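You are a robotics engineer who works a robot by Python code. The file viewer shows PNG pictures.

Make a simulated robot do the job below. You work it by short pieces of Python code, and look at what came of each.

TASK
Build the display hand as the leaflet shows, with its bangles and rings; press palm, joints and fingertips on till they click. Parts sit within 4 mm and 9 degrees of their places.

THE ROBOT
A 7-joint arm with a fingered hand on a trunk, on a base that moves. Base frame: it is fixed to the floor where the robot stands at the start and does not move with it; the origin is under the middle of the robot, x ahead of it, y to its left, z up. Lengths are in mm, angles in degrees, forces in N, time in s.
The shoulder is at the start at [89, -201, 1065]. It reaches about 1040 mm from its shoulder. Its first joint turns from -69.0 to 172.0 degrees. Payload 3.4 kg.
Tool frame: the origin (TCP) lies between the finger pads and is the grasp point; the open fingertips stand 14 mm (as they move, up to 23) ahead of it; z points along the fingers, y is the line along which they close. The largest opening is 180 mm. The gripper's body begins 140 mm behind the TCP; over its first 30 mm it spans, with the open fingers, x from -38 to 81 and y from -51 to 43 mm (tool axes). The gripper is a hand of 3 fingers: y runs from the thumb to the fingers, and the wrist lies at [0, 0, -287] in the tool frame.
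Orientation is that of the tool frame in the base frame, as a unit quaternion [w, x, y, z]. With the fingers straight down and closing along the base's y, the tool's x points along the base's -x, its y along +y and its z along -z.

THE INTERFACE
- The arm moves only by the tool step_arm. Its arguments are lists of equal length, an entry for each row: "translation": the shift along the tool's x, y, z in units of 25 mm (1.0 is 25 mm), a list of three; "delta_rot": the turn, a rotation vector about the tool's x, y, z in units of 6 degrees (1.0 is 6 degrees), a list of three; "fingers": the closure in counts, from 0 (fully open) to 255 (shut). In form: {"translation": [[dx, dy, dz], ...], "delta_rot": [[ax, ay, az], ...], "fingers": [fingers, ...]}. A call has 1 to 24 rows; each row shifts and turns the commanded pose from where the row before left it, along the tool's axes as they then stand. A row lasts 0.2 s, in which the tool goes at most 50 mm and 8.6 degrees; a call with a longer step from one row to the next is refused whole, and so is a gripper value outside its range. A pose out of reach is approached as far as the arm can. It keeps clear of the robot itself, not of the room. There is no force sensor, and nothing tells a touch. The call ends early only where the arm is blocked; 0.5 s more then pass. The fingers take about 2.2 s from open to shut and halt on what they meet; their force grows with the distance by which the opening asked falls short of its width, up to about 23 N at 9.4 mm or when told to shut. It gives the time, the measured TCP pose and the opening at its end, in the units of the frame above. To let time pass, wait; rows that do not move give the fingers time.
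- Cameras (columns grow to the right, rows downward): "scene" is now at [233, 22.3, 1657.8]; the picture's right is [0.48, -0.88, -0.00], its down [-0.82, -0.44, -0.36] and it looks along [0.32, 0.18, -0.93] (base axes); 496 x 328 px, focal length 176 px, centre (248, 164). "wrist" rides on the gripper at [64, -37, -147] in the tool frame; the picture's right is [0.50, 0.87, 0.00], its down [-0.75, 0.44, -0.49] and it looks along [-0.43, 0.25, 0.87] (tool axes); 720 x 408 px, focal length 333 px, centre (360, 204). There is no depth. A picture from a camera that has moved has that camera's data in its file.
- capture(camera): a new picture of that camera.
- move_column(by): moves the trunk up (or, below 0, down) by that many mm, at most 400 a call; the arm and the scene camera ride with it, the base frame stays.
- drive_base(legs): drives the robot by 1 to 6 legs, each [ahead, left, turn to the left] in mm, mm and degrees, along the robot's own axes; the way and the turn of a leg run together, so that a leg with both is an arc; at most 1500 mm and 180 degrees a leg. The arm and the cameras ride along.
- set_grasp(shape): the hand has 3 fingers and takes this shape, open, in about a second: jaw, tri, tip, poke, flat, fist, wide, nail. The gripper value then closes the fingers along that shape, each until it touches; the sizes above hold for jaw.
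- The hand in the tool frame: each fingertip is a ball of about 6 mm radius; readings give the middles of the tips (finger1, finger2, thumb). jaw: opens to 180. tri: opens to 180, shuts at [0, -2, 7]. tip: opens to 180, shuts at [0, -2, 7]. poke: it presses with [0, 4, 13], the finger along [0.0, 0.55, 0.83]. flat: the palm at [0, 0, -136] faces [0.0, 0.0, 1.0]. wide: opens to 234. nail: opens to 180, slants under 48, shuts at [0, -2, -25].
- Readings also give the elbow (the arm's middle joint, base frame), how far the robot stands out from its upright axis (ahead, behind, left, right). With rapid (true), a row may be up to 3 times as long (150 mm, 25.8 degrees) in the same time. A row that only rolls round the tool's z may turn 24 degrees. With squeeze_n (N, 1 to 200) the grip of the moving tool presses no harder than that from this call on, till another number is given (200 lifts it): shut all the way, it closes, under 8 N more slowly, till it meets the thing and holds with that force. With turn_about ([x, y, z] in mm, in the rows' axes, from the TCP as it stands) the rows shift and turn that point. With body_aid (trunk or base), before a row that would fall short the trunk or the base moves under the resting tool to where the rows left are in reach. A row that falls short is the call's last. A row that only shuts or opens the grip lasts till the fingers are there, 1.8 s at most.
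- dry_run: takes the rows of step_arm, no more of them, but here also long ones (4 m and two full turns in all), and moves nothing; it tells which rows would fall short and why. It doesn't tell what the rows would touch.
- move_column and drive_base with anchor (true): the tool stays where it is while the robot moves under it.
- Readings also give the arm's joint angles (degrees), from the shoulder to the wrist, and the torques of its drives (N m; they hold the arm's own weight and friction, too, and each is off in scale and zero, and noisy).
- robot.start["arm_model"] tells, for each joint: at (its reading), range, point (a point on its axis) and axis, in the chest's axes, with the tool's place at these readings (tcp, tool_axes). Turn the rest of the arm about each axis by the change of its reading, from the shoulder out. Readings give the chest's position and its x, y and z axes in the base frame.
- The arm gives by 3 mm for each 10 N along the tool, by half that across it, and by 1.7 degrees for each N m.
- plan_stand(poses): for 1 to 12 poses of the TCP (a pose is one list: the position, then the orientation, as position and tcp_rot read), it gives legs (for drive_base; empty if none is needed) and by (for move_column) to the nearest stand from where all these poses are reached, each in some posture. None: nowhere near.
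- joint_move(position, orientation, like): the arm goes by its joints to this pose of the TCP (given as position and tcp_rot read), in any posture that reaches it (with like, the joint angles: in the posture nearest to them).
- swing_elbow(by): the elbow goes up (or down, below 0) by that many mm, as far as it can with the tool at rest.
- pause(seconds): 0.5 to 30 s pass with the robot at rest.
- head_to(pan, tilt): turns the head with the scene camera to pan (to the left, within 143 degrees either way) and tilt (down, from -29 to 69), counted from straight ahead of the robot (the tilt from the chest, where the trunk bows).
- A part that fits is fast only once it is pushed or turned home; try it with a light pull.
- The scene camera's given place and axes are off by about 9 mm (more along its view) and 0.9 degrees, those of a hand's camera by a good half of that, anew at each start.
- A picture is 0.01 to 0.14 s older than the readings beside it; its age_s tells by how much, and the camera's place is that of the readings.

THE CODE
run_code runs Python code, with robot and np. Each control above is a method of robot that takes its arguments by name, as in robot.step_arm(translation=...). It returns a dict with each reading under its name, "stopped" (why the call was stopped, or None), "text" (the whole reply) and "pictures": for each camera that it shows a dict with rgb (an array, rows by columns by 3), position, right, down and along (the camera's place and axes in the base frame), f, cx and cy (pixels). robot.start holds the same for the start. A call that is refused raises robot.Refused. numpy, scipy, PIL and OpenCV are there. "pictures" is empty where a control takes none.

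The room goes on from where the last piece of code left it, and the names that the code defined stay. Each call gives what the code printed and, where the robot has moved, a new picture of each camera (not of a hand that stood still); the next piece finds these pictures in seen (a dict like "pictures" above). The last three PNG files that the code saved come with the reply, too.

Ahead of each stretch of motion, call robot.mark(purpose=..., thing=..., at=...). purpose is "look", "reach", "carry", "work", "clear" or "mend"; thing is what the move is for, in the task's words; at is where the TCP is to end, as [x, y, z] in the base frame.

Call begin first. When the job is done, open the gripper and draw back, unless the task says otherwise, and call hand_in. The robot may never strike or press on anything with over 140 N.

Request:
begin()

```text
The code runs in /workdir/runs/start0.
t: 0.0
position: [415.4, -158.7, 1143.1]
tcp_rot: [0.0, 0.001, 1.0, 0.001]
finger_gap: 179.9
shape: jaw
fingertips: [[82.7, 48.8, 6.3], [-83.0, 48.5, 6.5], [0.0, -96.2, 6.9]]
joint angles: [7.6, 147.0, 33.6, 102.3, -30.7, 91.9, 124.8]
joint torques: [9.53, 8.71, 5.63, -7.93, 0.85, 0.02, 0.11]
elbow: [150.3, -396.2, 1394.1]
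trunk travel left (down, up): [-175.0, 367.0]
robot x, y, heading: [1.8, 2.4, -0.1]
stands out: [508.0, 255.0, 235.0, 486.0]
chest position: [72.4, -4.6, 1068.4]
chest axes: [[0.9724, 0.0009, -0.2332], [0.0, 1.0, 0.0039], [0.2332, -0.0038, 0.9724]]
head pan, tilt: [28.4, 68.8]
at 0 s; pictures: scene, wrist
```

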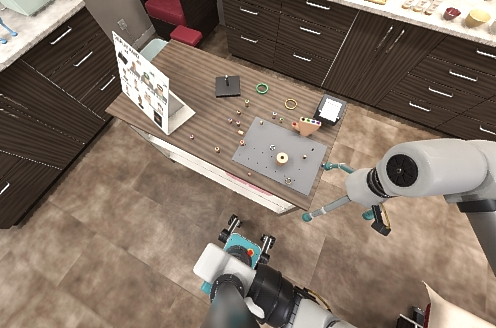

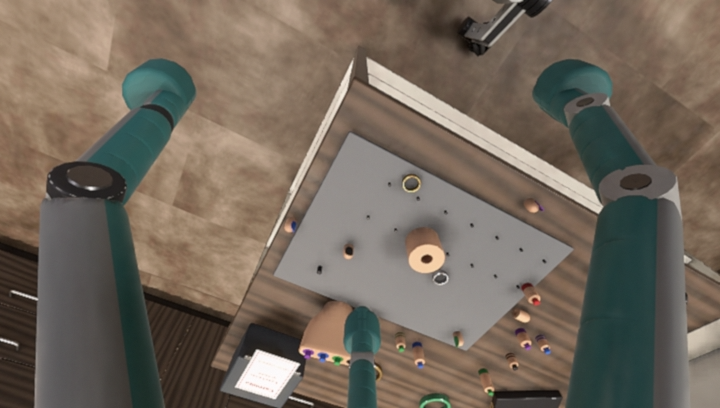

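```python
from PIL import Image
import json
print(robot.start.keys())
print(robot.start['arm_model'])
for k,p in robot.start['pictures'].items():
    print(k,{a:b for a,b in p.items() if a!='rgb'})
def up(rgb,box,s,name):
    im=Image.fromarray(rgb).crop(box)
    im=im.resize((int(im.width*s),int(im.height*s)),Image.BICUBIC); im.save(name)
P=robot.start['pictures']
up(P['scene']['rgb'],(95,20,365,230),5,'a.png')
up(P['wrist']['rgb'],(200,100,620,408),3,'b.png')
```

```text
dict_keys(['stopped', 'text', 't', 'position', 'tcp_rot', 'finger_gap', 'shape', 'fingertips', 'joint angles', 'joint torques', 'elbow', 'trunk travel left (down, up)', 'robot x, y, heading', 'stands out', 'chest position', 'chest axes', 'head pan, tilt', 'pictures', 'arm_model'])
{'at': [7.56, 147.02, 33.59, 102.3, -30.66, 91.86, 124.81], 'range': [[-66.0, 170.0], [-23.0, 147.0], [-147.0, 147.0], [2.0, 144.0], [-164.0, 164.0], [-115.0, 115.0], [-172.0, 172.0]], 'point': [[16.4, -121.9, 0.5], [16.4, -196.8, 0.8], [3.3, -259.3, 97.0], [-2.1, -390.1, 334.6], [89.7, -339.1, 388.7], [244.2, -147.0, 433.1], [257.2, -147.4, 379.6]], 'axis': [[-0.0009, -1.0, 0.0038], [-0.9909, 0.0004, -0.1346], [-0.1134, -0.541, 0.8333], [-0.6086, 0.7008, 0.3721], [0.7914, 0.5695, 0.2219], [-0.5523, 0.8219, -0.1395], [0.236, -0.0064, -0.9717]], 'slides': [False, False, False, False, False, False, False], 'tcp': [312.0, -148.9, 154.0], 'tool_axes': [[-0.9718, 0.0015, -0.236], [0.003, 1.0, -0.0059], [0.236, -0.0064, -0.9717]]}
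scene {'position': array([ 233. ,   22.3, 1657.8]), 'right': array([ 0.4752, -0.8799, -0.0049]), 'down': array([-0.8212, -0.4415, -0.3615]), 'along': array([ 0.3159,  0.1758, -0.9324]), 'f': 175.5, 'cx': 248.0, 'cy': 164.0, 'age_s': 0.027}
wrist {'position': array([ 349.3, -195. , 1289.8]), 'right': array([-0.4996,  0.8663,  0.0015]), 'down': array([0.755 , 0.4345, 0.4911]), 'along': array([ 0.4248,  0.2465, -0.871 ]), 'f': 332.9, 'cx': 360.0, 'cy': 204.0, 'age_s': 0.046}
at 0 s; pictures: a.png, b.png
```

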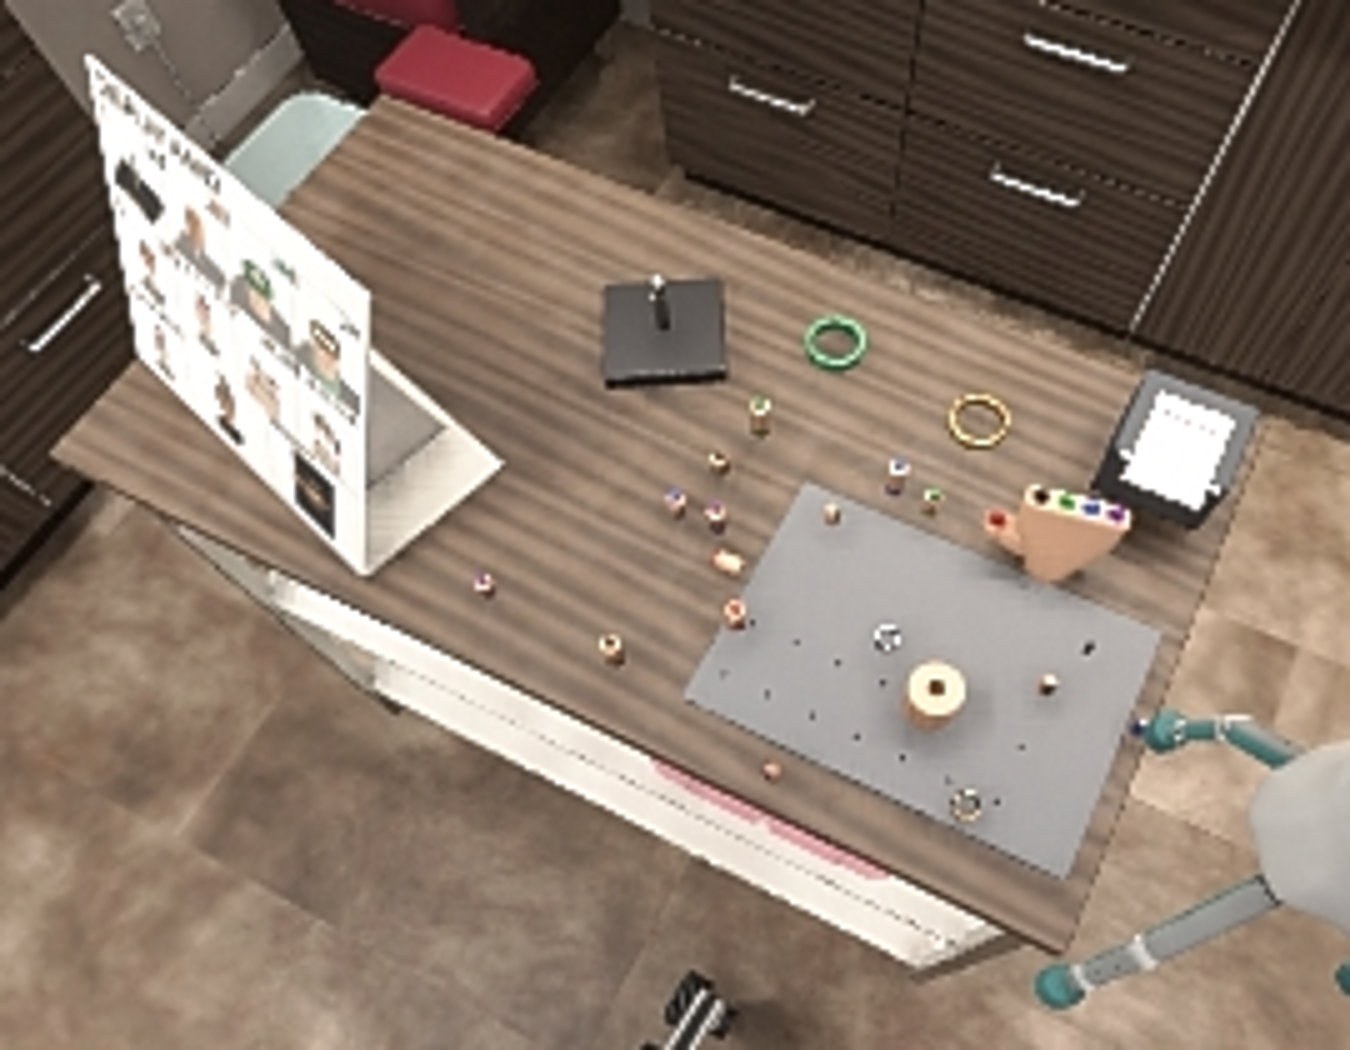

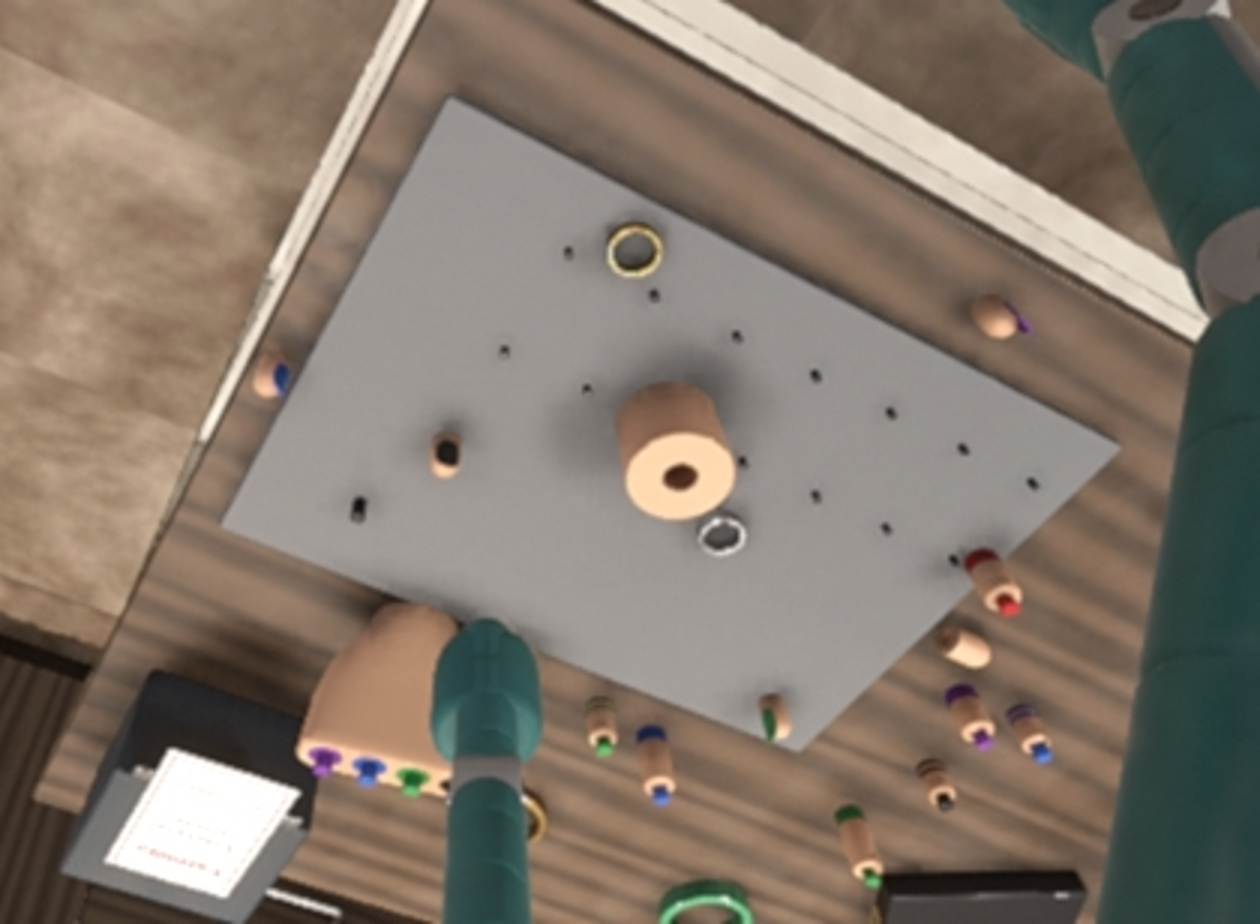

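```python
from scipy.spatial.transform import Rotation as Rot
def ray(p,u,v):
    d=np.array(p['along'])+(u-p['cx'])/p['f']*np.array(p['right'])+(v-p['cy'])/p['f']*np.array(p['down'])
    return np.array(p['position'],float),d/np.linalg.norm(d)
def onz(p,u,v,z):
    o,d=ray(p,u,v); return o+d*(z-o[2])/d[2]
def tri(obs):
    A=np.zeros((3,3));b=np.zeros(3)
    for p,u,v in obs:
        o,d=ray(p,u,v);M=np.eye(3)-np.outer(d,d);A+=M;b+=M@o
    X=np.linalg.solve(A,b)
    return X,[round(float(np.linalg.norm(np.cross(X-ray(*ob)[0],ray(*ob)[1]))),1) for ob in obs]
def proj(p,X):
    d=np.array(X,float)-np.array(p['position']);z=d@p['along']
    return np.array([p['cx']+p['f']*(d@p['right'])/z,p['cy']+p['f']*(d@p['down'])/z]).T
np.set_printoptions(precision=1,suppress=True,linewidth=150)
S0=P['scene'];W0=P['wrist']
sa=lambda x,y:(S0,95+x/5,20+y/5)
wb=lambda x,y:(W0,200+x/3,100+y/3)
for n,a,b in [('m1',(685,697),(1120,447)),('m2',(1065,878),(450,97)),('m3',(1160,632),(222,523)),('m4',(806,483),(800,750)),('wristtop',(936,688),(680,476)),('gold',(966,803),(634,250)),('silver',(887,637),(722,535)),('purple peg',(1117,513),(323,766)),('green peg',(1066,501),(412,783))]:
    print(n,*tri([sa(*a),wb(*b)]))
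```

```text
m1 [466.5 244.6 884.1] [12.6, 12.6]
m2 [ 479.6 -139.   874.3] [12.0, 12.0]
m3 [ 779.8 -131.9  839.6] [10.2, 10.2]
m4 [743.7 262.  874. ] [12.8, 12.8]
wristtop [575.4  40.2 913.8] [11.0, 11.0]
gold [498.9 -32.3 880.2] [12.2, 12.2]
silver [618.4 106.2 878.3] [11.9, 11.9]
purple peg [810.9 -33.8 945.6] [8.7, 8.7]
green peg [798.2  13.6 947.5] [9.3, 9.3]
at 0 s; pictures: none, as the robot has not moved
```

```python
import cv2
z0=870
for n,a in [('leafBL',(140,345)),('leafBR',(365,575)),('leaf foot',(503,463)),('tabNL',(52,455)),('tabNR',(1065,950)),('tabFR',(1258,412)),('tabFL',(385,97)),('base',(664,335)),('green bangle',(835,343)),('gold bangle',(979,420)),('palm',(1050,565)),('wrist',(932,712))]:
    print(n,onz(*sa(*a),z0))
BL=onz(*sa(140,345),z0);BR=onz(*sa(365,575),z0)
for z in (1100,1150,1200,1250):
    print(z,onz(*sa(87,55),z),onz(*sa(370,292),z))
src=np.float32([[95+x/5-.5,20+y/5-.5] for x,y in [(87,55),(370,292),(365,575),(140,345)]])
H=cv2.getPerspectiveTransform(src,np.float32([[0,0],[1000,0],[1000,800],[0,800]]))
Image.fromarray(cv2.warpPerspective(S0['rgb'],H,(1000,800),flags=cv2.INTER_CUBIC)).save('a.png')
```

```text
leafBL [ 567.1 1030.6  870. ]
leafBR [445.7 610.5 870. ]
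leaf foot [628.8 564.5 870. ]
tabNL [ 404.  1007.1  870. ]
tabNR [ 434.5 -162.   870. ]
tabFR [1082.1 -137.1  870. ]
tabFL [1043.6 1040.1  870. ]
base [866.2 502.  870. ]
green bangle [949.  321.5 870. ]
gold bangle [926.  131.4 870. ]
palm [790.1  -6.7 870. ]
wrist [583.5  32.8 870. ]
1100 [ 719.6 1036.4 1100. ] [ 604.8  604.8 1100. ]
1150 [ 676.   945.5 1150. ] [ 571.5  552.6 1150. ]
1200 [ 632.3  854.6 1200. ] [ 538.2  500.4 1200. ]
1250 [ 588.7  763.7 1250. ] [ 504.8  448.1 1250. ]
at 0 s; pictures: a.png
```

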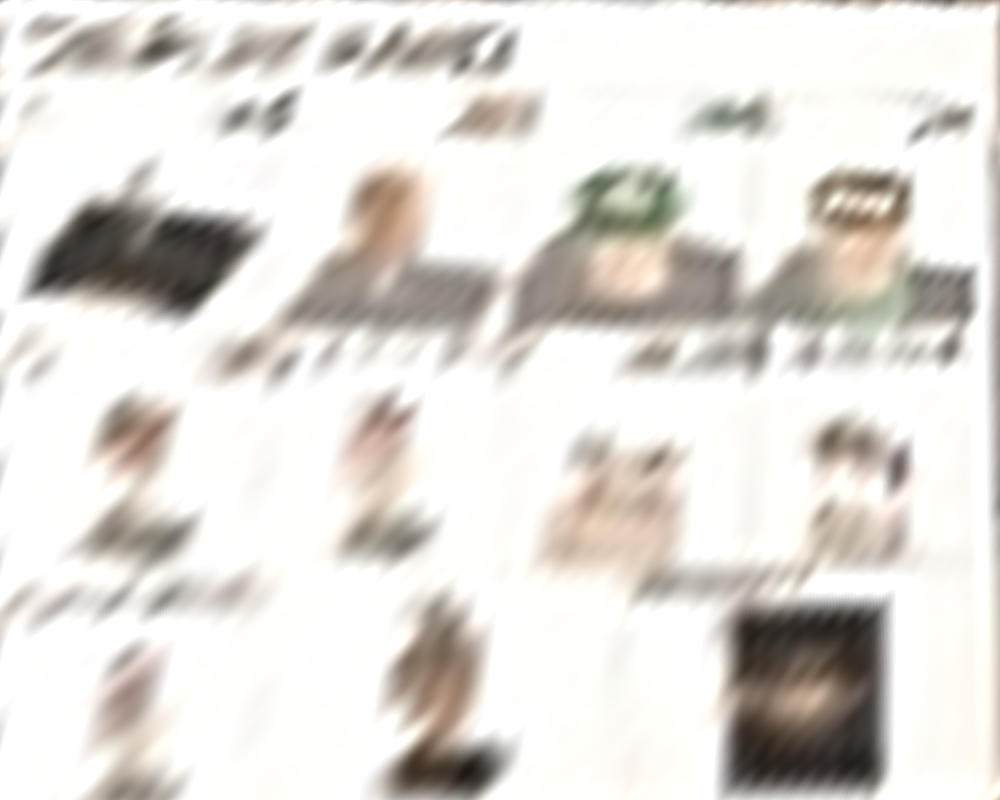

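```python
def q2R(q): return Rot.from_quat([q[1],q[2],q[3],q[0]]).as_matrix()
def R2q(R):
    x,y,z,w=Rot.from_matrix(R).as_quat(); return [float(w),float(x),float(y),float(z)]
def Rz(a): return Rot.from_euler('z',a,degrees=True).as_matrix()
def Rx(a): return Rot.from_euler('x',a,degrees=True).as_matrix()
def Ry(a): return Rot.from_euler('y',a,degrees=True).as_matrix()
def Rax(ax,a):
    ax=np.array(ax,float); return Rot.from_rotvec(ax/np.linalg.norm(ax)*np.radians(a)).as_matrix()
RD=np.diag([-1.,1,-1])
for n,uv in [('cab1',(0,230)),('cab2',(105,122)),('wheelL',(235,217)),('wheelR',(272,238)),('legR',(280,214))]:
    print(n,onz(S0,*uv,0),onz(S0,*uv,80))
R0=q2R(robot.start['tcp_rot']);p0=np.array(robot.start['position'])
Ccam=R0.T@(W0['position']-p0); Rcam=R0.T@np.c_[W0['right'],W0['down'],W0['along']]
print(Ccam); print(np.round(Rcam,4).tolist())
Rl=Rz(-16)@Ry(-32)@Rz(-30)@RD
print('along',np.round(Rl@Rcam[:,2],2).tolist())
cam=np.array([572,800,1000])-340*(Rl@Rcam[:,2])
pl=cam-Rl@Ccam
print(cam,pl,pl+Rl@[0,0,-287])
r=robot.plan_stand(poses=[list(map(float,pl))+R2q(Rl)]);print(r['text'])
```

```text
cab1 [-804.8 1979.6    0. ] [-754.7 1885.1   80. ]
cab2 [ 479.6 1988.3    0. ] [ 467.7 1893.4   80. ]
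wheelL [285.1 193.7   0. ] [282.6 185.4  80. ]
wheelR [ 285.9 -177.3    0. ] [ 283.3 -167.7   80. ]
legR [ 502.7 -154.3    0. ] [ 489.7 -145.8   80. ]
[  66.   -36.1 -146.8]
[[0.5013, -0.7541, -0.4243], [0.8653, 0.437, 0.2456], [0.0002, -0.4902, 0.8715]]
along [0.84, -0.24, -0.48]
[ 285.1  882.1 1163. ] [ 420.8  841.4 1078.4] [ 274.6  883.3 1321.7]
legs: [[0.0, 600.0, 0.0]]
by: 0.0
at 0 s; pictures: scene, wrist
```

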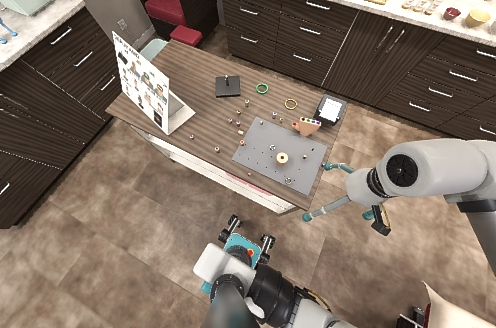

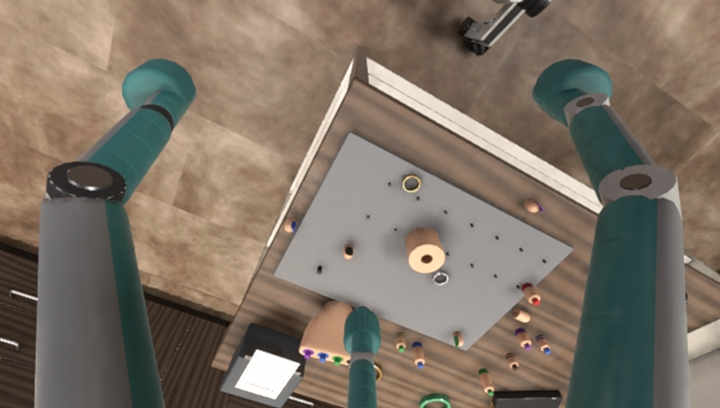

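```python
import pickle
LOG=[]
def rec(r,tag):
    global last
    last=r
    e={'tag':tag,'p':np.array(r['position']),'R':q2R(r['tcp_rot']),'pics':r.get('pictures',{}),'tips':r.get('fingertips'),'base':r.get('robot x, y, heading'),'gap':r.get('finger_gap'),'q':r.get('joint angles'),'tq':r.get('joint torques')}
    LOG.append(e); return e
rec(robot.start,'start')
robot.mark(purpose='look',thing='leaflet',at=[421,841,1078])
r=robot.drive_base(legs=[[-40,400,0]]);rec(r,'drive1');print(r['text'])
Image.fromarray(r['pictures']['wrist']['rgb']).resize((1440,816),Image.BICUBIC).save('a.png')
up(r['pictures']['scene']['rgb'],(130,40,430,300),4,'b.png')
r=robot.drive_base(legs=[[-40,350,0]]);rec(r,'drive2');print(r['text'])
```

```text
t: 3.1
position: [375.8, 240.6, 1142.6]
tcp_rot: [-0.001, 0.001, 1.0, 0.001]
finger_gap: 179.9
shape: jaw
fingertips: [[82.7, 48.8, 6.3], [-83.0, 48.5, 6.5], [0.0, -96.2, 6.9]]
joint angles: [7.5, 147.0, 33.6, 102.2, -30.6, 91.9, 124.8]
joint torques: [9.04, 9.1, 5.72, -8.04, 0.95, -0.02, 0.13]
elbow: [107.7, 3.1, 1394.0]
trunk travel left (down, up): [-175.0, 367.0]
robot x, y, heading: [-39.6, 398.5, -0.5]
stands out: [508.0, 266.0, 252.0, 486.0]
chest position: [33.1, 393.9, 1068.9]
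chest axes: [[0.9724, -0.0007, -0.2332], [0.0016, 1.0, 0.0038], [0.2332, -0.0041, 0.9724]]
head pan, tilt: [28.4, 68.8]
Traceback (most recent call last):
  File "code5", line 12, in <module>
    Image.fromarray(r['pictures']['wrist']['rgb']).resize((1440,816),Image.BICUBIC).save('a.png')
                    ~~~~~~~~~~~~~^^^^^^^^^
KeyError: 'wrist'
at 3 s; pictures: scene, wrist
```

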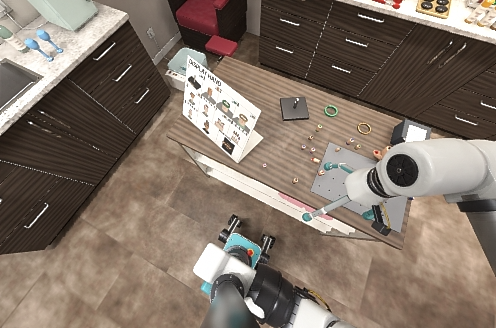

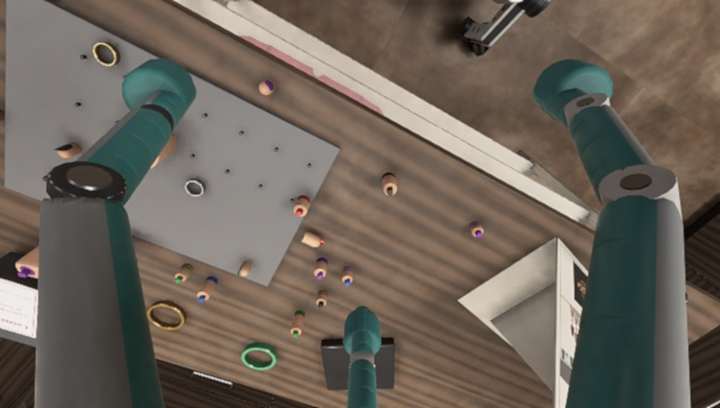

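```python
def snap(tag,cams=('wrist',)):
    pics={}
    for c in cams:
        r=robot.capture(camera=c); pics.update(r['pictures'])
    r=dict(r); r['pictures']=pics
    if 'position' not in r: r={**last,'pictures':pics}
    return rec(r,tag)
e=snap('y400',('wrist','scene'))
print(e['p'],e['pics'].keys())
CMD={}
def sync(r):
    CMD['p']=np.array(r['position'],float);CMD['R']=q2R(r['tcp_rot'])
from scipy.spatial.transform import Slerp
def rows_to(poses,p=None,R=None):
    p=CMD['p'].copy() if p is None else p; R=CMD['R'].copy() if R is None else R
    T=[];D=[]
    for pp,RR in poses:
        T.append((R.T@(np.array(pp)-p)/25).tolist()); D.append((np.degrees(Rot.from_matrix(R.T@RR).as_rotvec())/6).tolist())
        p=np.array(pp,float);R=RR
    return T,D
def seg(p0,R0,p1,R1,v=40,w=8,ease=True,n=None):
    d=np.linalg.norm(np.array(p1)-p0); rv=Rot.from_matrix(R0.T@R1).as_rotvec(); a=np.degrees(np.linalg.norm(rv))
    n=n or max(1,int(np.ceil(max(d/v,a/w))))
    return [(p0+(np.array(p1)-p0)*(i/n),R0@Rot.from_rotvec(rv*i/n).as_matrix()) for i in range(1,n+1)]
r=robot.drive_base(legs=[[-40,350,0]]);rec(r,'drive2');sync(r);print(r['position'],r['robot x, y, heading'])
poses=seg(CMD['p'],CMD['R'],pl,Rl)
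T,D=rows_to(poses)
print(robot.dry_run(translation=T,delta_rot=D,fingers=[0]*len(T))['text'])
```

```text
[ 375.8  240.6 1142.6] dict_keys(['wrist', 'scene'])
[336.0, 589.0, 1142.1] [-80.2, 749.9, 0.1]
would fall short: row 3, 4, 5, 6, 7 (row 3: joint 2, 7 at its end (1 is at the shoulder); short by 4.0 mm and 1.0 degrees; another posture of the arm reaches the last pose; with body_aid the robot looks for a place from which the rows are in reach)
fingertips at the last pose, as now bent (base frame): [[408.0, 933.0, 1049.0], [502.0, 819.0, 1125.0], [361.0, 773.0, 1049.0]]
at 6 s; pictures: scene, wrist
```

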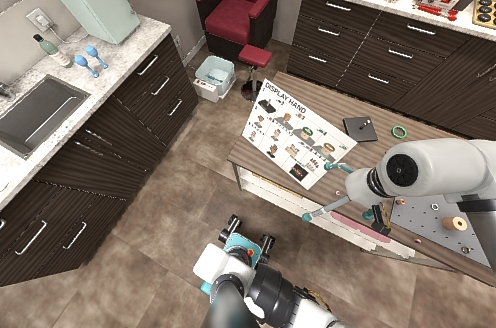

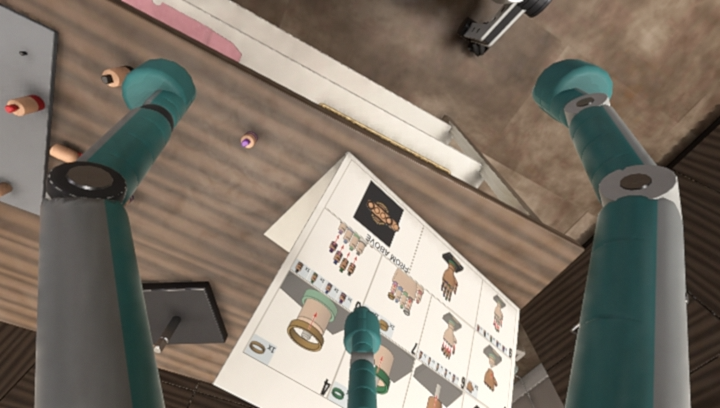

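```python
e=snap('y750',('wrist','scene'))
AM=robot.start['arm_model']
Q0=np.array(AM['at']);AX=np.array(AM['axis']);AX/=np.linalg.norm(AX,axis=1)[:,None];PT=np.array(AM['point']);RNG=np.array(AM['range'])
def fk(q,chest=None):
    R=np.eye(3);t=np.zeros(3);pts=[];axs=[]
    for i in range(7):
        pts.append(R@PT[i]+t);axs.append(R@AX[i])
        Ri=Rot.from_rotvec(AX[i]*np.radians(q[i]-Q0[i])).as_matrix()
        t=t+R@(PT[i]-Ri@PT[i]);R=R@Ri
    p=R@np.array(AM['tcp'])+t;Rt=R@np.array(AM['tool_axes']).T
    pts=np.array(pts);axs=np.array(axs)
    if chest is not None:
        cp,cR=chest;return cp+cR@p,cR@Rt,cp+pts@cR.T,axs@cR.T
    return p,Rt,pts,axs
def chest_of(r): return np.array(r['chest position']),np.array(r['chest axes']).T
print(last.keys())
ch=chest_of(r)
print(fk(r['joint angles'],ch)[:3])
for az,cy,dist in [(-16,800,340),(0,800,340),(10,800,340),(0,780,300),(10,780,300)]:
  for roll in (0,20,40):
    Rl=Rz(az)@Ry(-32)@Rz(-30)@RD; al=Rl@Rcam[:,2]; Rl=Rax(al,-roll)@Rl
    cam=np.array([572,cy,1000])-dist*al; pl=cam-Rl@Ccam
    T,D=rows_to(seg(CMD['p'],CMD['R'],pl,Rl))
    print(az,cy,dist,roll,pl,robot.dry_run(translation=T,delta_rot=D,fingers=[0]*len(T))['text'][:150].replace('\n',' '))
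W=e['pics']['wrist']
up(W['rgb'],(200,140,540,408),4,'a.png')
```

```text
dict_keys(['stopped', 'text', 't', 'position', 'tcp_rot', 'finger_gap', 'shape', 'fingertips', 'joint angles', 'joint torques', 'elbow', 'trunk travel left (down, up)', 'robot x, y, heading', 'stands out', 'chest position', 'chest axes', 'head pan, tilt', 'pictures'])
(array([ 331.8,  593.3, 1145.4]), array([[-1.,  0.,  0.],
       [ 0.,  1., -0.],
       [-0., -0., -1.]]), array([[   8.4,  621.1, 1064.9],
       [   8.3,  546.2, 1064.9],
       [  17.9,  483.4, 1161.3],
       [  68.1,  352. , 1393.3],
       [ 170.1,  402.6, 1424.7],
       [ 331.2,  594.2, 1432.6],
       [ 331.3,  594. , 1377.5]]))
-16 800 340 0 [ 420.8  841.4 1078.4] would fall short: row 3, 4, 5, 6, 7 (row 3: joint 2, 7 at its end (1 is at the shoulder); short by 4.0 mm and 1.0 degrees; another posture of the arm 
-16 800 340 20 [ 420.7  839.3 1079.2] would fall short: row 3, 4, 5, 6, 7 (row 3: joint 2 at its end (1 is at the shoulder); short by 20.0 mm and 3.0 degrees; another posture of the arm re
-16 800 340 40 [ 421.   837.5 1080.7] would fall short: row 3, 4, 5, 6, 7 (row 3: joint 2 at its end (1 is at the shoulder); short by 38.0 mm and 6.0 degrees; another posture of the arm re
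0 800 340 0 [ 415.2  798.1 1078.4] would fall short: row 4, 5, 6 (row 4: joint 2, 7 at its end (1 is at the shoulder); short by 22.0 mm and 4.0 degrees; another posture of the arm reach
0 800 340 20 [ 415.7  796.  1079.2] would fall short: row 3, 4, 5, 6 (row 3: joint 2 at its end (1 is at the shoulder); short by 5.0 mm and 1.0 degrees; another posture of the arm reache
0 800 340 40 [ 416.5  794.4 1080.7] would fall short: row 3, 4, 5, 6 (row 3: joint 2 at its end (1 is at the shoulder); short by 28.0 mm and 5.0 degrees; another posture of the arm reach
10 800 340 0 [ 417.9  770.9 1078.4] would fall short: row 5, 6 (row 5: joint 2, 7 at its end (1 is at the shoulder); short by 20.0 mm and 3.0 degrees; another posture of the arm reaches 
10 800 340 20 [ 418.8  768.9 1079.2] would fall short: row 4, 5, 6 (row 4: joint 2 at its end (1 is at the shoulder); short by 11.0 mm and 2.0 degrees; another posture of the arm reaches 
10 800 340 40 [ 419.8  767.5 1080.7] would fall short: row 3, 4, 5, 6 (row 3: joint 2 at its end (1 is at the shoulder); short by 5.0 mm and 1.0 degrees; another posture of the arm reache
0 780 300 0 [ 450.3  778.1 1059.2] would fall short: row 4, 5, 6 (row 4: joint 2, 7 at its end (1 is at the shoulder); short by 12.0 mm and 2.0 degrees; another posture of the arm reach
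0 780 300 20 [ 450.8  776.  1060.1] would fall short: row 4, 5, 6 (row 4: joint 2 at its end (1 is at the shoulder); short by 36.0 mm and 5.0 degrees; another posture of the arm reaches 
0 780 300 40 [ 451.6  774.4 1061.5] would fall short: row 3, 4, 5, 6 (row 3: joint 2 at its end (1 is at the shoulder); short by 22.0 mm and 4.0 degrees; another posture of the arm reach
10 780 300 0 [ 452.5  757.  1059.2] would fall short: row 5, 6 (row 5: joint 2, 7 at its end (1 is at the shoulder); short by 12.0 mm and 2.0 degrees; another posture of the arm reaches 
10 780 300 20 [ 453.3  755.1 1060.1] would fall short: row 5, 6 (row 5: joint 2 at its end (1 is at the shoulder); short by 39.0 mm and 6.0 degrees; another posture of the arm reaches the
10 780 300 40 [ 454.4  753.6 1061.5] would fall short: row 4, 5, 6 (row 4: joint 2 at its end (1 is at the shoulder); short by 36.0 mm and 7.0 degrees; another posture of the arm reaches
at 6 s; pictures: scene, wrist, a.png
```

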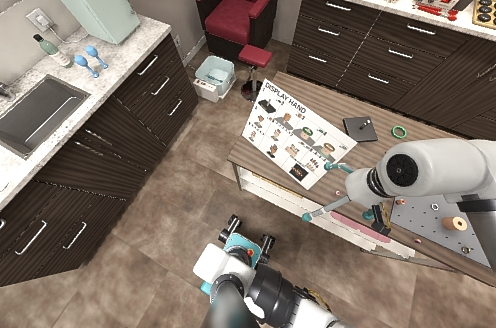

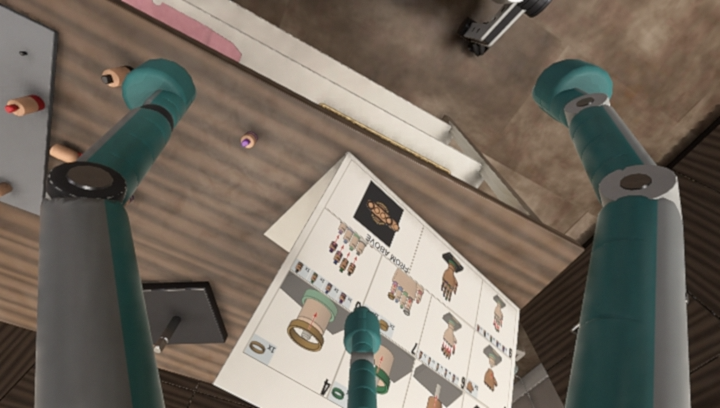

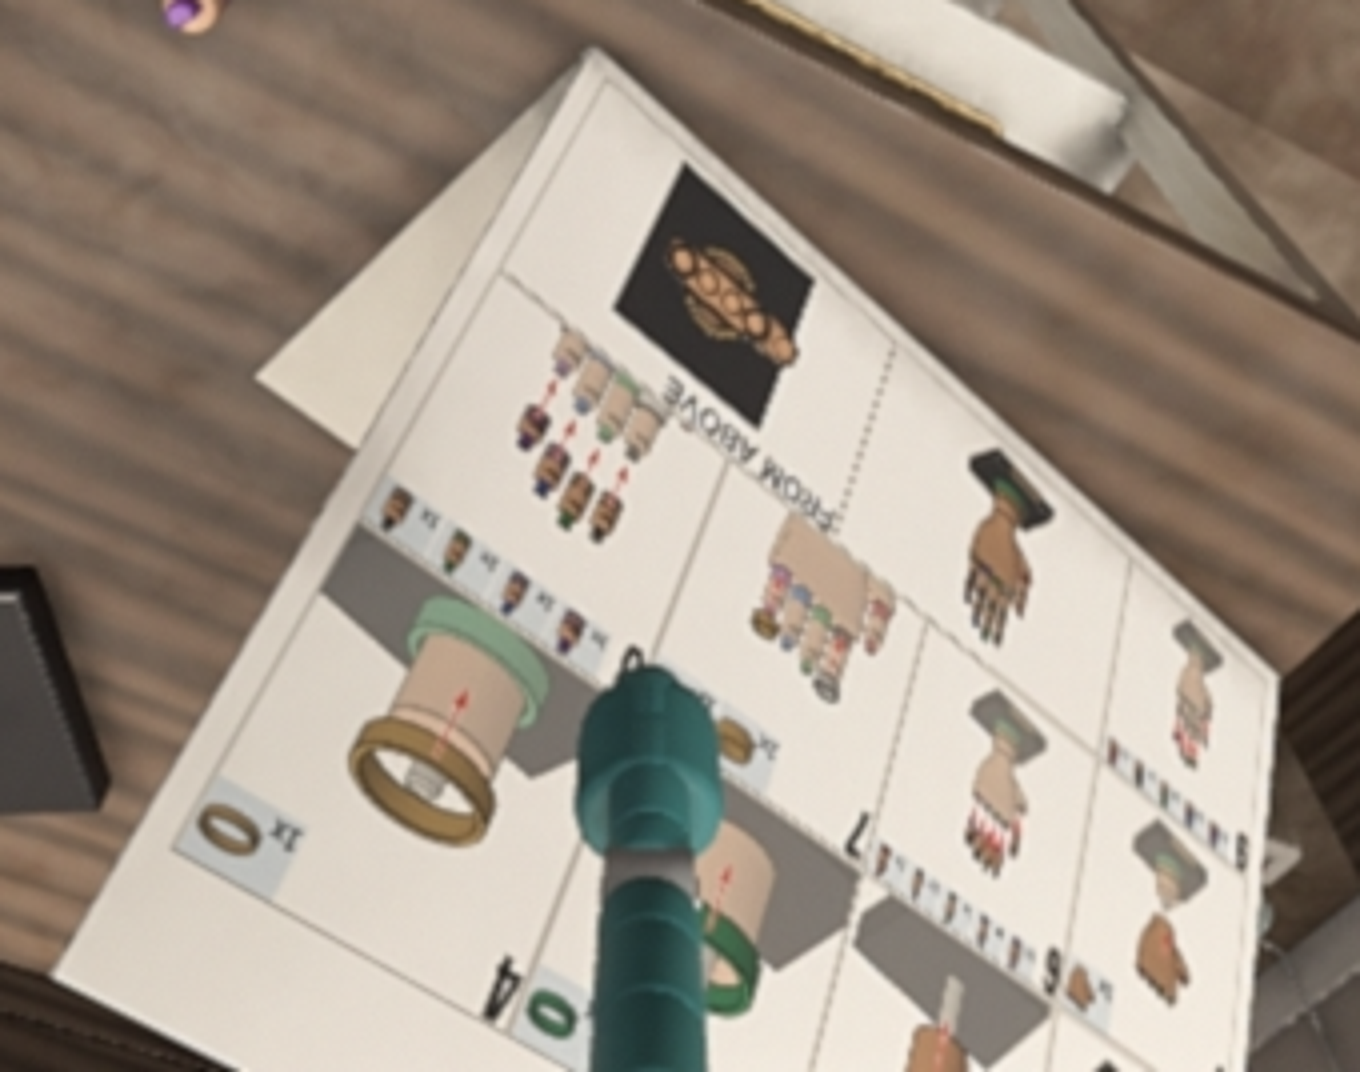

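```python
def ik(p,R,q,chest,iters=40,center=0.0):
    q=np.array(q,float).copy();mid=RNG.mean(1);half=(RNG[:,1]-RNG[:,0])/2
    for it in range(iters):
        pp,RR,pts,axs=fk(q,chest)
        err=np.r_[(p-pp)/300,Rot.from_matrix(R@RR.T).as_rotvec()]
        J=np.vstack([np.cross(axs,pp-pts).T/300,axs.T])
        Ji=J.T@np.linalg.inv(J@J.T+1e-4*np.eye(6))
        x=(q-mid)/half
        dq=Ji@err+(np.eye(7)-Ji@J)@(-center*x**5)
        n=np.abs(dq).max()
        if n>0.3:dq*=0.3/n
        q=np.clip(q+np.degrees(dq),RNG[:,0],RNG[:,1])
        if np.linalg.norm(err)<1e-3 and (center==0 or it>15):break
    pp,RR,_,_=fk(q,chest)
    return q,np.linalg.norm(p-pp)+300*np.linalg.norm(Rot.from_matrix(R@RR.T).as_rotvec())
qn=np.array(last['joint angles'])
for dz in (150,250,330):
    chs=(np.array([72.+130,350,1068+dz]),Ry(8))
    print('dz',dz)
    for pos in [(500,-30,880),(560,400,880),(700,300,880),(800,0,1000),(940,320,880),(866,502,880),(866,502,1150),(600,100,1180)]:
        ok=[]
        q1,_=ik(np.array(pos,float),RD,qn,chs,center=0.3)
        for sgn in (-1,1):
            q=q1.copy();lim=None
            for yaw in range(0,200,15):
                q,er=ik(np.array(pos,float),Rz(sgn*yaw)@RD,q,chs,center=0.3)
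                if er>3:break
                lim=sgn*yaw
            ok.append(lim)
        print(pos,ok,np.round(q1))
```

```text
dz 150
(500, -30, 880) [-60, 195] [ 14. 106. -26. 125. -87.  65. 120.]
(560, 400, 880) [None, None] [-57. 147.  54. 113. -76.  54. 172.]
(700, 300, 880) [None, None] [-58. 147.  48.  95. -68.  58. 147.]
(800, 0, 1000) [-75, 195] [-44. 138.  30.  73. -52.  72.  99.]
(940, 320, 880) [None, None] [-66. 147.  44.  48. -48.  67. 116.]
(866, 502, 880) [None, None] [-66. 147.  53.  62. -57.  64. 142.]
(866, 502, 1150) [None, None] [-53. 147.  60.  53. -48.  86. 135.]
(600, 100, 1180) [-60, 195] [ -7. 133.  28. 106. -48.  85. 120.]
dz 250
(500, -30, 880) [-45, 195] [  -7.   94.  -13.  120. -101.   64.  123.]
(560, 400, 880) [None, None] [-66. 147.  55. 110. -91.  55. 172.]
(700, 300, 880) [None, None] [-66. 147.  44.  92. -73.  50. 149.]
(800, 0, 1000) [-60, 195] [-52. 139.  27.  73. -52.  61.  99.]
(940, 320, 880) [None, None] [-66. 147.  39.  49. -45.  57. 115.]
(866, 502, 880) [None, None] [-66. 147.  47.  63. -58.  54. 142.]
(866, 502, 1150) [None, None] [-59. 147.  59.  58. -52.  78. 138.]
(600, 100, 1180) [-60, 195] [-13. 130.  24. 114. -56.  74. 125.]
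dz 330
(500, -30, 880) [-30, 195] [ -51.  112.    9.  113. -101.   38.  132.]
(560, 400, 880) [None, None] [-63. 147.  15. 126.  28. -19.  83.]
(700, 300, 880) [None, None] [-66. 147.  40.  88. -75.  42. 150.]
(800, 0, 1000) [-60, 195] [-60. 141.  24.  71. -49.  52.  97.]
(940, 320, 880) [None, None] [-66. 147.  34.  49. -41.  50. 114.]
(866, 502, 880) [None, None] [-66. 147.  43.  63. -58.  47. 143.]
(866, 502, 1150) [None, None] [-64. 147.  56.  60. -56.  72. 141.]
(600, 100, 1180) [-45, 195] [-21. 130.  22. 117. -63.  65. 129.]
at 6 s; pictures: none, as the robot has not moved
```

```python
rng=np.random.default_rng(0)
def margin(q): return np.minimum(q-RNG[:,0],RNG[:,1]-q).min()
def allik(p,R,chs,n=14):
    out=[]
    for i in range(n):
        q,er=ik(np.array(p,float),R,rng.uniform(RNG[:,0],RNG[:,1]),chs,center=0.3,iters=50)
        if er<3 and not any(np.abs(q-o).max()<15 for o in out): out.append(q)
    return out
chs=(np.array([72.+130,350,1068+300]),Ry(5))
for pos in [(560,400,880),(866,502,880),(650,100,1180)]:
    print(pos)
    for q in allik(pos,RD,chs): print('  ',np.round(q),round(margin(q)),np.round(fk(q,chs)[2][3]))
```

```text
(560, 400, 880)
(866, 502, 880)
(650, 100, 1180)
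   [-30. 131.  31. 107. -61.  71. 125.] 16 [ 393. -127. 1567.]
   [ 125.   62. -108.  127.  107.  -89.  -27.] 17 [ 402. -172. 1466.]
   [ 94.  61. -73. 106. -86. 105. 135.] 10 [ 433. -168. 1373.]
at 6 s; pictures: none, as the robot has not moved
```

```python
def rodr(a,th):
    K=np.array([[0,-a[2],a[1]],[a[2],0,-a[0]],[-a[1],a[0],0]]);return np.eye(3)+np.sin(th)*K+(1-np.cos(th))*K@K
TCPM=np.array(AM['tcp']);TAX=np.array(AM['tool_axes']).T
u_,_,v_=np.linalg.svd(TAX);TAX=u_@v_
def fk(q,chest):
    t,R=chest;pts=np.zeros((7,3));axs=np.zeros((7,3))
    for i in range(7):
        pts[i]=R@PT[i]+t;axs[i]=R@AX[i]
        Ri=rodr(AX[i],np.radians(q[i]-Q0[i]))
        t=t+R@(PT[i]-Ri@PT[i]);R=R@Ri
    return R@TCPM+t,R@TAX,pts,axs
def ik(p,R,q,chest,iters=40,center=0.0):
    q=np.array(q,float).copy();mid=RNG.mean(1);half=(RNG[:,1]-RNG[:,0])/2
    for it in range(iters+8):
        pp,RR,pts,axs=fk(q,chest)
        err=np.r_[(p-pp)/300,cv2.Rodrigues(R@RR.T)[0].ravel()]
        J=np.vstack([np.cross(axs,pp-pts).T/300,axs.T])
        x=(q-mid)/half;c=center if it<iters else 0
        if c==0 and np.linalg.norm(err)<5e-4:break
        for k in range(2):
            Ji=J.T@np.linalg.inv(J@J.T+1e-4*np.eye(6))
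            dq=Ji@err+(np.eye(7)-Ji@J)@(-c*x**5)
            sat=((q<=RNG[:,0])&(dq<0))|((q>=RNG[:,1])&(dq>0))
            if not sat.any():break
            J=J.copy();J[:,sat]=0
        n=np.abs(dq).max()
        if n>0.4:dq*=0.4/n
        q=np.clip(q+np.degrees(dq),RNG[:,0],RNG[:,1])
    pp,RR,_,_=fk(q,chest)
    return q,np.linalg.norm(p-pp)+300*np.linalg.norm(cv2.Rodrigues(R@RR.T)[0])
for pos in [(560,400,880),(866,502,880),(650,100,1180),(650,100,880)]:
    print(pos)
    for q in allik(pos,RD,chs,25): print('  ',np.round(q),round(margin(q)),np.round(fk(q,chs)[2][3]))
```

```text
(560, 400, 880)
   [  74.   22. -104.  123.   61.  -83.   15.] 21 [ 559.   37. 1228.]
   [  57.   21.  -76.  104. -124.   96.  167.] 5 [ 517.   45. 1147.]
(866, 502, 880)
(650, 100, 1180)
   [157. -23. 147. 125.  45.  51.  35.] 0 [ 412.  288. 1673.]
   [113.  63. -93. 127. 104. -95. -26.] 17 [ 410. -177. 1428.]
   [114.  62. -99. 106. -79.  95. 134.] 20 [ 419. -170. 1432.]
   [-29. 132.  28. 107. -59.  69. 124.] 15 [ 391. -121. 1578.]
   [-31. 128.  43. 127. 115. -73. -33.] 17 [ 385. -138. 1559.]
(650, 100, 880)
   [  63.   58.  -78.  100. -109.   78.  132.] 37 [ 418. -157. 1254.]
   [ 55.  59. -76. 120.  62. -82. -29.] 24 [ 397. -160. 1230.]
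   [-64. 139.  25. 121.  76. -38. -13.] 2 [ 508.  -88. 1450.]
at 6 s; pictures: none, as the robot has not moved
```

```python
TIPS=np.array([[83,48,7],[-83,48,7],[0,-96,7]])
LN=np.array([-0.85,0.245,0.47]);LC=np.array([572,800,1000.])
ch=chest_of(last)
for dz in (0,200):
  chs=(ch[0]+[0,0,dz],ch[1])
  qa,er=ik(CMD['p'],CMD['R'],qn,chs,center=0.2);print('dz',dz,np.round(qa),er)
  for az,cy,dist in [(-16,800,340),(0,820,330)]:
    Rl=Rz(az)@Ry(-32)@Rz(-30)@RD; al=Rl@Rcam[:,2]
    cam=np.array([572,cy,1000])-dist*al; pl=cam-Rl@Ccam
    for q in allik(pl,Rl,chs,20):
        path=[fk(qa+(q-qa)*s,chs) for s in np.linspace(0,1,21)]
        cl=min(((P_[0]+TIPS@P_[1].T-LC)@LN).min() for P_ in path)
        dev=max(np.linalg.norm(P_[0]-(CMD['p']+(pl-CMD['p'])*s)) for P_,s in zip(path,np.linspace(0,1,21)))
        print(az,np.round(q),round(margin(q)),'elbow',np.round(path[-1][2][3]),'clear',round(cl),'dev',round(dev),'minz',round(min(P_[0][2] for P_ in path)))
```

```text
dz 0 [  1. 142.  42. 101. -36.  95. 130.] 0.008203529399576763
-16 [147.   9. -87. 117. 106. -97.  62.] 18 elbow [ 287.  515. 1330.] clear -14 dev 548 minz 1078
-16 [ 145.    8.  -89.   95.  -80.  100. -139.] 15 elbow [ 297.  527. 1321.] clear -7 dev 289 minz 1072
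0 [ 142.   17.  -86.  104.  -83.   94. -153.] 19 elbow [ 303.  463. 1301.] clear -5 dev 276 minz 1068
0 [142.  19. -84. 126. 101. -93.  48.] 18 elbow [ 296.  451. 1304.] clear 29 dev 512 minz 1074
dz 200 [-10. 137.  36. 122. -51.  71. 141.] 0.008227485168380837
-16 [ 133.    5. -104.  130.   85.  -87.   80.] 14 elbow [ 348.  545. 1449.] clear 36 dev 430 minz 1078
-16 [ 132.    3. -102.  108.  -93.   87. -121.] 26 elbow [ 349.  557. 1447.] clear 47 dev 203 minz 1077
0 [ 131.   13. -101.  118. -100.   81. -134.] 26 elbow [ 350.  491. 1436.] clear 49 dev 196 minz 1074
0 [ 126.   16. -103.  139.   73.  -87.   65.] 5 elbow [ 359.  472. 1407.] clear 56 dev 393 minz 1074
at 6 s; pictures: none, as the robot has not moved
```

```python
robot.mark(purpose='look',thing='leaflet',at=[415,818,1078])
r=robot.move_column(by=250,anchor=True);rec(r,'col');print(r['text'])
chs=chest_of(r);qa=np.array(r['joint angles']);pa=np.array(r['position'])
for az,cy,dist in [(-10,810,330)]:
  for roll in (0,45,90,135,180,-90):
    Rl=Rz(az)@Ry(-32)@Rz(-30)@RD; al=Rl@Rcam[:,2];Rl=Rax(al,-roll)@Rl
    cam=np.array([572,cy,1000])-dist*al; pl=cam-Rl@Ccam
    for q in allik(pl,Rl,chs,14):
        path=[fk(qa+(q-qa)*s,chs) for s in np.linspace(0,1,21)]
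        cl=min(((P_[0]+TIPS@P_[1].T-LC)@LN).min() for P_ in path)
        dev=max(np.linalg.norm(P_[0]-(pa+(pl-pa)*s)) for P_,s in zip(path,np.linspace(0,1,21)))
        print(roll,pl,np.round(q),round(margin(q)),'elbow',np.round(path[-1][2][3]),'clear',round(cl),'dev',round(dev),'minz',round(min(P_[0][2] for P_ in path)))
```

```text
t: 10.0
position: [336.5, 589.6, 1142.3]
tcp_rot: [-0.001, 0.001, 1.0, 0.001]
finger_gap: 179.9
shape: jaw
fingertips: [[82.7, 48.8, 6.3], [-83.0, 48.5, 6.5], [0.0, -96.2, 6.9]]
joint angles: [-28.3, 147.2, 27.2, 115.5, -48.4, 59.5, 132.5]
joint torques: [14.8, 7.27, 6.82, -5.34, 0.67, -0.06, 0.13]
elbow: [127.5, 349.8, 1594.0]
trunk travel left (down, up): [-425.0, 117.0]
robot x, y, heading: [-80.2, 749.5, 0.1]
stands out: [519.0, 268.0, 264.0, 486.0]
chest position: [-73.4, 741.5, 1317.1]
chest axes: [[0.9999, -0.0024, -0.0114], [0.0024, 1.0, 0.0039], [0.0114, -0.0039, 0.9999]]
head pan, tilt: [28.4, 68.8]
0 [ 425.9  833.8 1073.6] [ 108.   10. -109.  125.   69.  -86.   67.] 19 elbow [ 312.  509. 1423.] clear -40 dev 405 minz 1074
0 [ 425.9  833.8 1073.6] [ 113.    6. -108.  103. -102.   79. -131.] 29 elbow [ 302.  533. 1458.] clear 44 dev 273 minz 1062
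45 [ 426.7  829.7 1076.3] [ 115.  -11. -115.   88.  -95.   93. -169.] 3 elbow [ 285.  648. 1461.] clear 42 dev 274 minz 1031
90 [ 429.   828.7 1080.7] [ 108.  -23. -118.   82. -108.  111.  156.] 0 elbow [ 276.  717. 1408.] clear 28 dev 294 minz 955
90 [ 429.   828.7 1080.7] [ 112.  -23. -124.  105.   82. -108.   -1.] 0 elbow [ 271.  716. 1426.] clear -133 dev 424 minz 1010
135 [ 431.4  831.4 1084.2] [  8. -18. -58. 110.  93.  92.  29.] 5 elbow [ 10. 689. 965.] clear 13 dev 338 minz 1059
135 [ 431.4  831.4 1084.2] [  13.  -18.  -61.   88.  -83.  -96. -130.] 5 elbow [ 33. 688. 970.] clear -151 dev 421 minz 929
180 [ 432.6  836.3 1084.8] [  23.    3.  -79.  103.  -68.  -93. -163.] 9 elbow [ 99. 552. 964.] clear -116 dev 357 minz 985
180 [ 432.6  836.3 1084.8] [-21. -23. -42. 124.  93.  38. -16.] 0 elbow [-163.  715.  987.] clear 19 dev 257 minz 1001
180 [ 432.6  836.3 1084.8] [  2.  -4. -56. 124. 104.  70. -11.] 19 elbow [-32. 600. 936.] clear 16 dev 313 minz 1063
-90 [ 429.5  841.5 1077.6] [ 105.   16. -114.  133. -160.   82.  -22.] 4 elbow [ 312.  467. 1397.] clear 27 dev 322 minz 970
-90 [ 429.5  841.5 1077.6] [ 13.   6. -57. 133. -23. -80.  77.] 11 elbow [ 42. 530. 944.] clear -16 dev 263 minz 1049
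at 10 s; pictures: scene, wrist
```

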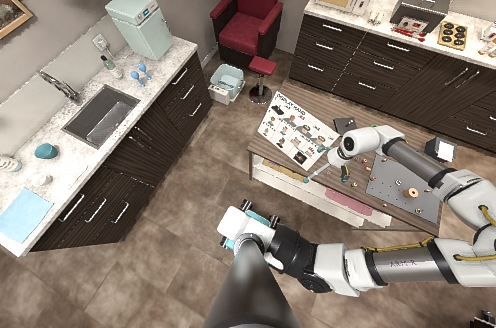

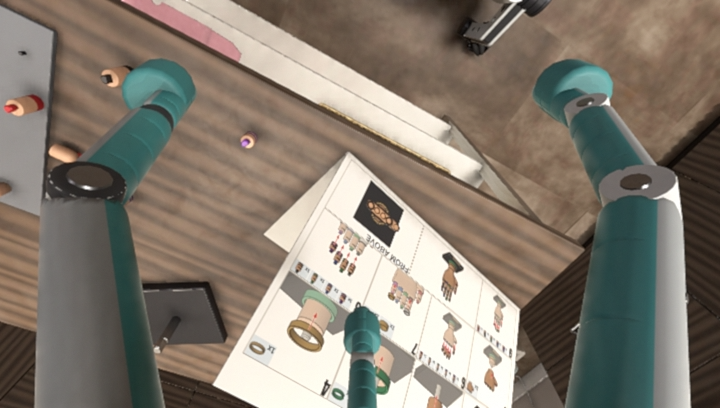

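```python
e=snap('col250',('wrist','scene'))
W=e['pics']['wrist']
BRw=onz(W,349,152,872);BLw=onz(W,520,309,872);print(BRw,BLw)
ex=(BRw-BLw)/np.linalg.norm(BRw-BLw)
o,d=ray(W,213.5,383.5); s=((BRw-o)@ex)/(d@ex);TRw=o+s*d;print('TR',TRw,np.linalg.norm(TRw-BRw),np.linalg.norm(BRw-BLw))
ey=(TRw-BRw)/np.linalg.norm(TRw-BRw);LN=np.cross(ex,ey);LC=(BLw+TRw)/2;print(np.round(LN,2).tolist(),LC)
res=[]
for az in (-10,5):
 for dist in (340,420):
  for roll in (0,-25,-50):
    Rl=Rz(az)@Ry(-32)@Rz(-30)@RD; al=Rl@Rcam[:,2];Rl=Rax(al,-roll)@Rl
    cam=LC-dist*al; pl=cam-Rl@Ccam
    q,er=ik(pl,Rl,[113,6,-108,103,-102,79,-110],chs,center=0.2)
    path=[fk(qa+(q-qa)*s,chs) for s in np.linspace(0,1,21)]
    cl=min(((P_[0]+TIPS@P_[1].T-LC)@LN).min() for P_ in path)
    dev=max(np.linalg.norm(P_[0]-(pa+(pl-pa)*s)) for P_,s in zip(path,np.linspace(0,1,21)))
    print(az,dist,roll,pl,np.round(q),round(er),'clear',round(cl),'dev',round(dev),'minz',round(min(P_[0][2] for P_ in path)))
```

```text
[415.1 618.  872. ] [ 520.5 1018.7  872. ]
TR [ 563.6  578.9 1120.8] 292.41405298987127 414.30155773489986
[-0.82, 0.22, 0.53] [542.1 798.8 996.4]
-10 340 0 [ 387.3  824.2 1074.8] [ 115.    6. -108.  110. -101.   80. -125.] 0 clear 56 dev 256 minz 1068
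-10 340 -25 [ 387.8  827.  1074.6] [ 112.   14. -105.  120. -114.   75. -101.] 0 clear 56 dev 260 minz 1069
-10 340 -50 [ 388.7  829.5 1075.6] [ 107.   20. -104.  129. -130.   75.  -73.] 0 clear 50 dev 274 minz 1040
-10 420 0 [ 318.2  836.3 1113.1] [ 122.    2. -104.  116.  -94.   82. -118.] 0 clear 86 dev 234 minz 1113
-10 420 -25 [ 318.6  839.1 1113. ] [ 120.    9. -102.  126. -105.   78.  -91.] 0 clear 87 dev 235 minz 1113
-10 420 -50 [ 319.6  841.7 1113.9] [ 118.   12. -102.  136. -121.   78.  -60.] 0 clear 85 dev 239 minz 1099
5 340 0 [ 386.1  783.2 1074.8] [ 116.   18. -109.  120. -107.   72. -139.] 0 clear 56 dev 245 minz 1071
5 340 -25 [ 385.7  786.1 1074.6] [ 108.   30. -104.  127. -116.   67. -122.] 0 clear 47 dev 258 minz 1069
5 340 -50 [ 386.   788.8 1075.6] [  95.   41.  -94.  134. -130.   64. -104.] 0 clear 35 dev 276 minz 1045
5 420 0 [ 316.1  777.1 1113.1] [ 122.   18. -104.  130. -101.   77. -131.] 0 clear 104 dev 216 minz 1113
5 420 -25 [ 315.8  779.9 1113. ] [ 115.   29. -100.  137. -111.   72. -113.] 0 clear 104 dev 226 minz 1112
5 420 -50 [ 316.1  782.6 1113.9] [ 107.   39.  -96.  144. -124.   68.  -92.] 4 clear 95 dev 241 minz 1088
at 10 s; pictures: none, as the robot has not moved
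```

```python
Rl=Rz(-10)@Ry(-32)@Rz(-30)@RD; al=Rl@Rcam[:,2]
cam=LC-400*al; pl=cam-Rl@Ccam
try:
    r=robot.joint_move(position=[float(x) for x in pl],orientation=R2q(Rl),like=[120,3,-105,115,-96,82,-120]);rec(r,'jm');sync(r);print(r['text'])
    e=snap('leaf1',('wrist',))
    Image.fromarray(e['pics']['wrist']['rgb'][::-1,::-1][60:,140:580]).resize((440*3,348*3),Image.LANCZOS).save('a.png')
except robot.Refused as ex_: print('refused',ex_)
```

```text
refused it found no way there; nothing moved
at 10 s; pictures: scene, wrist
```

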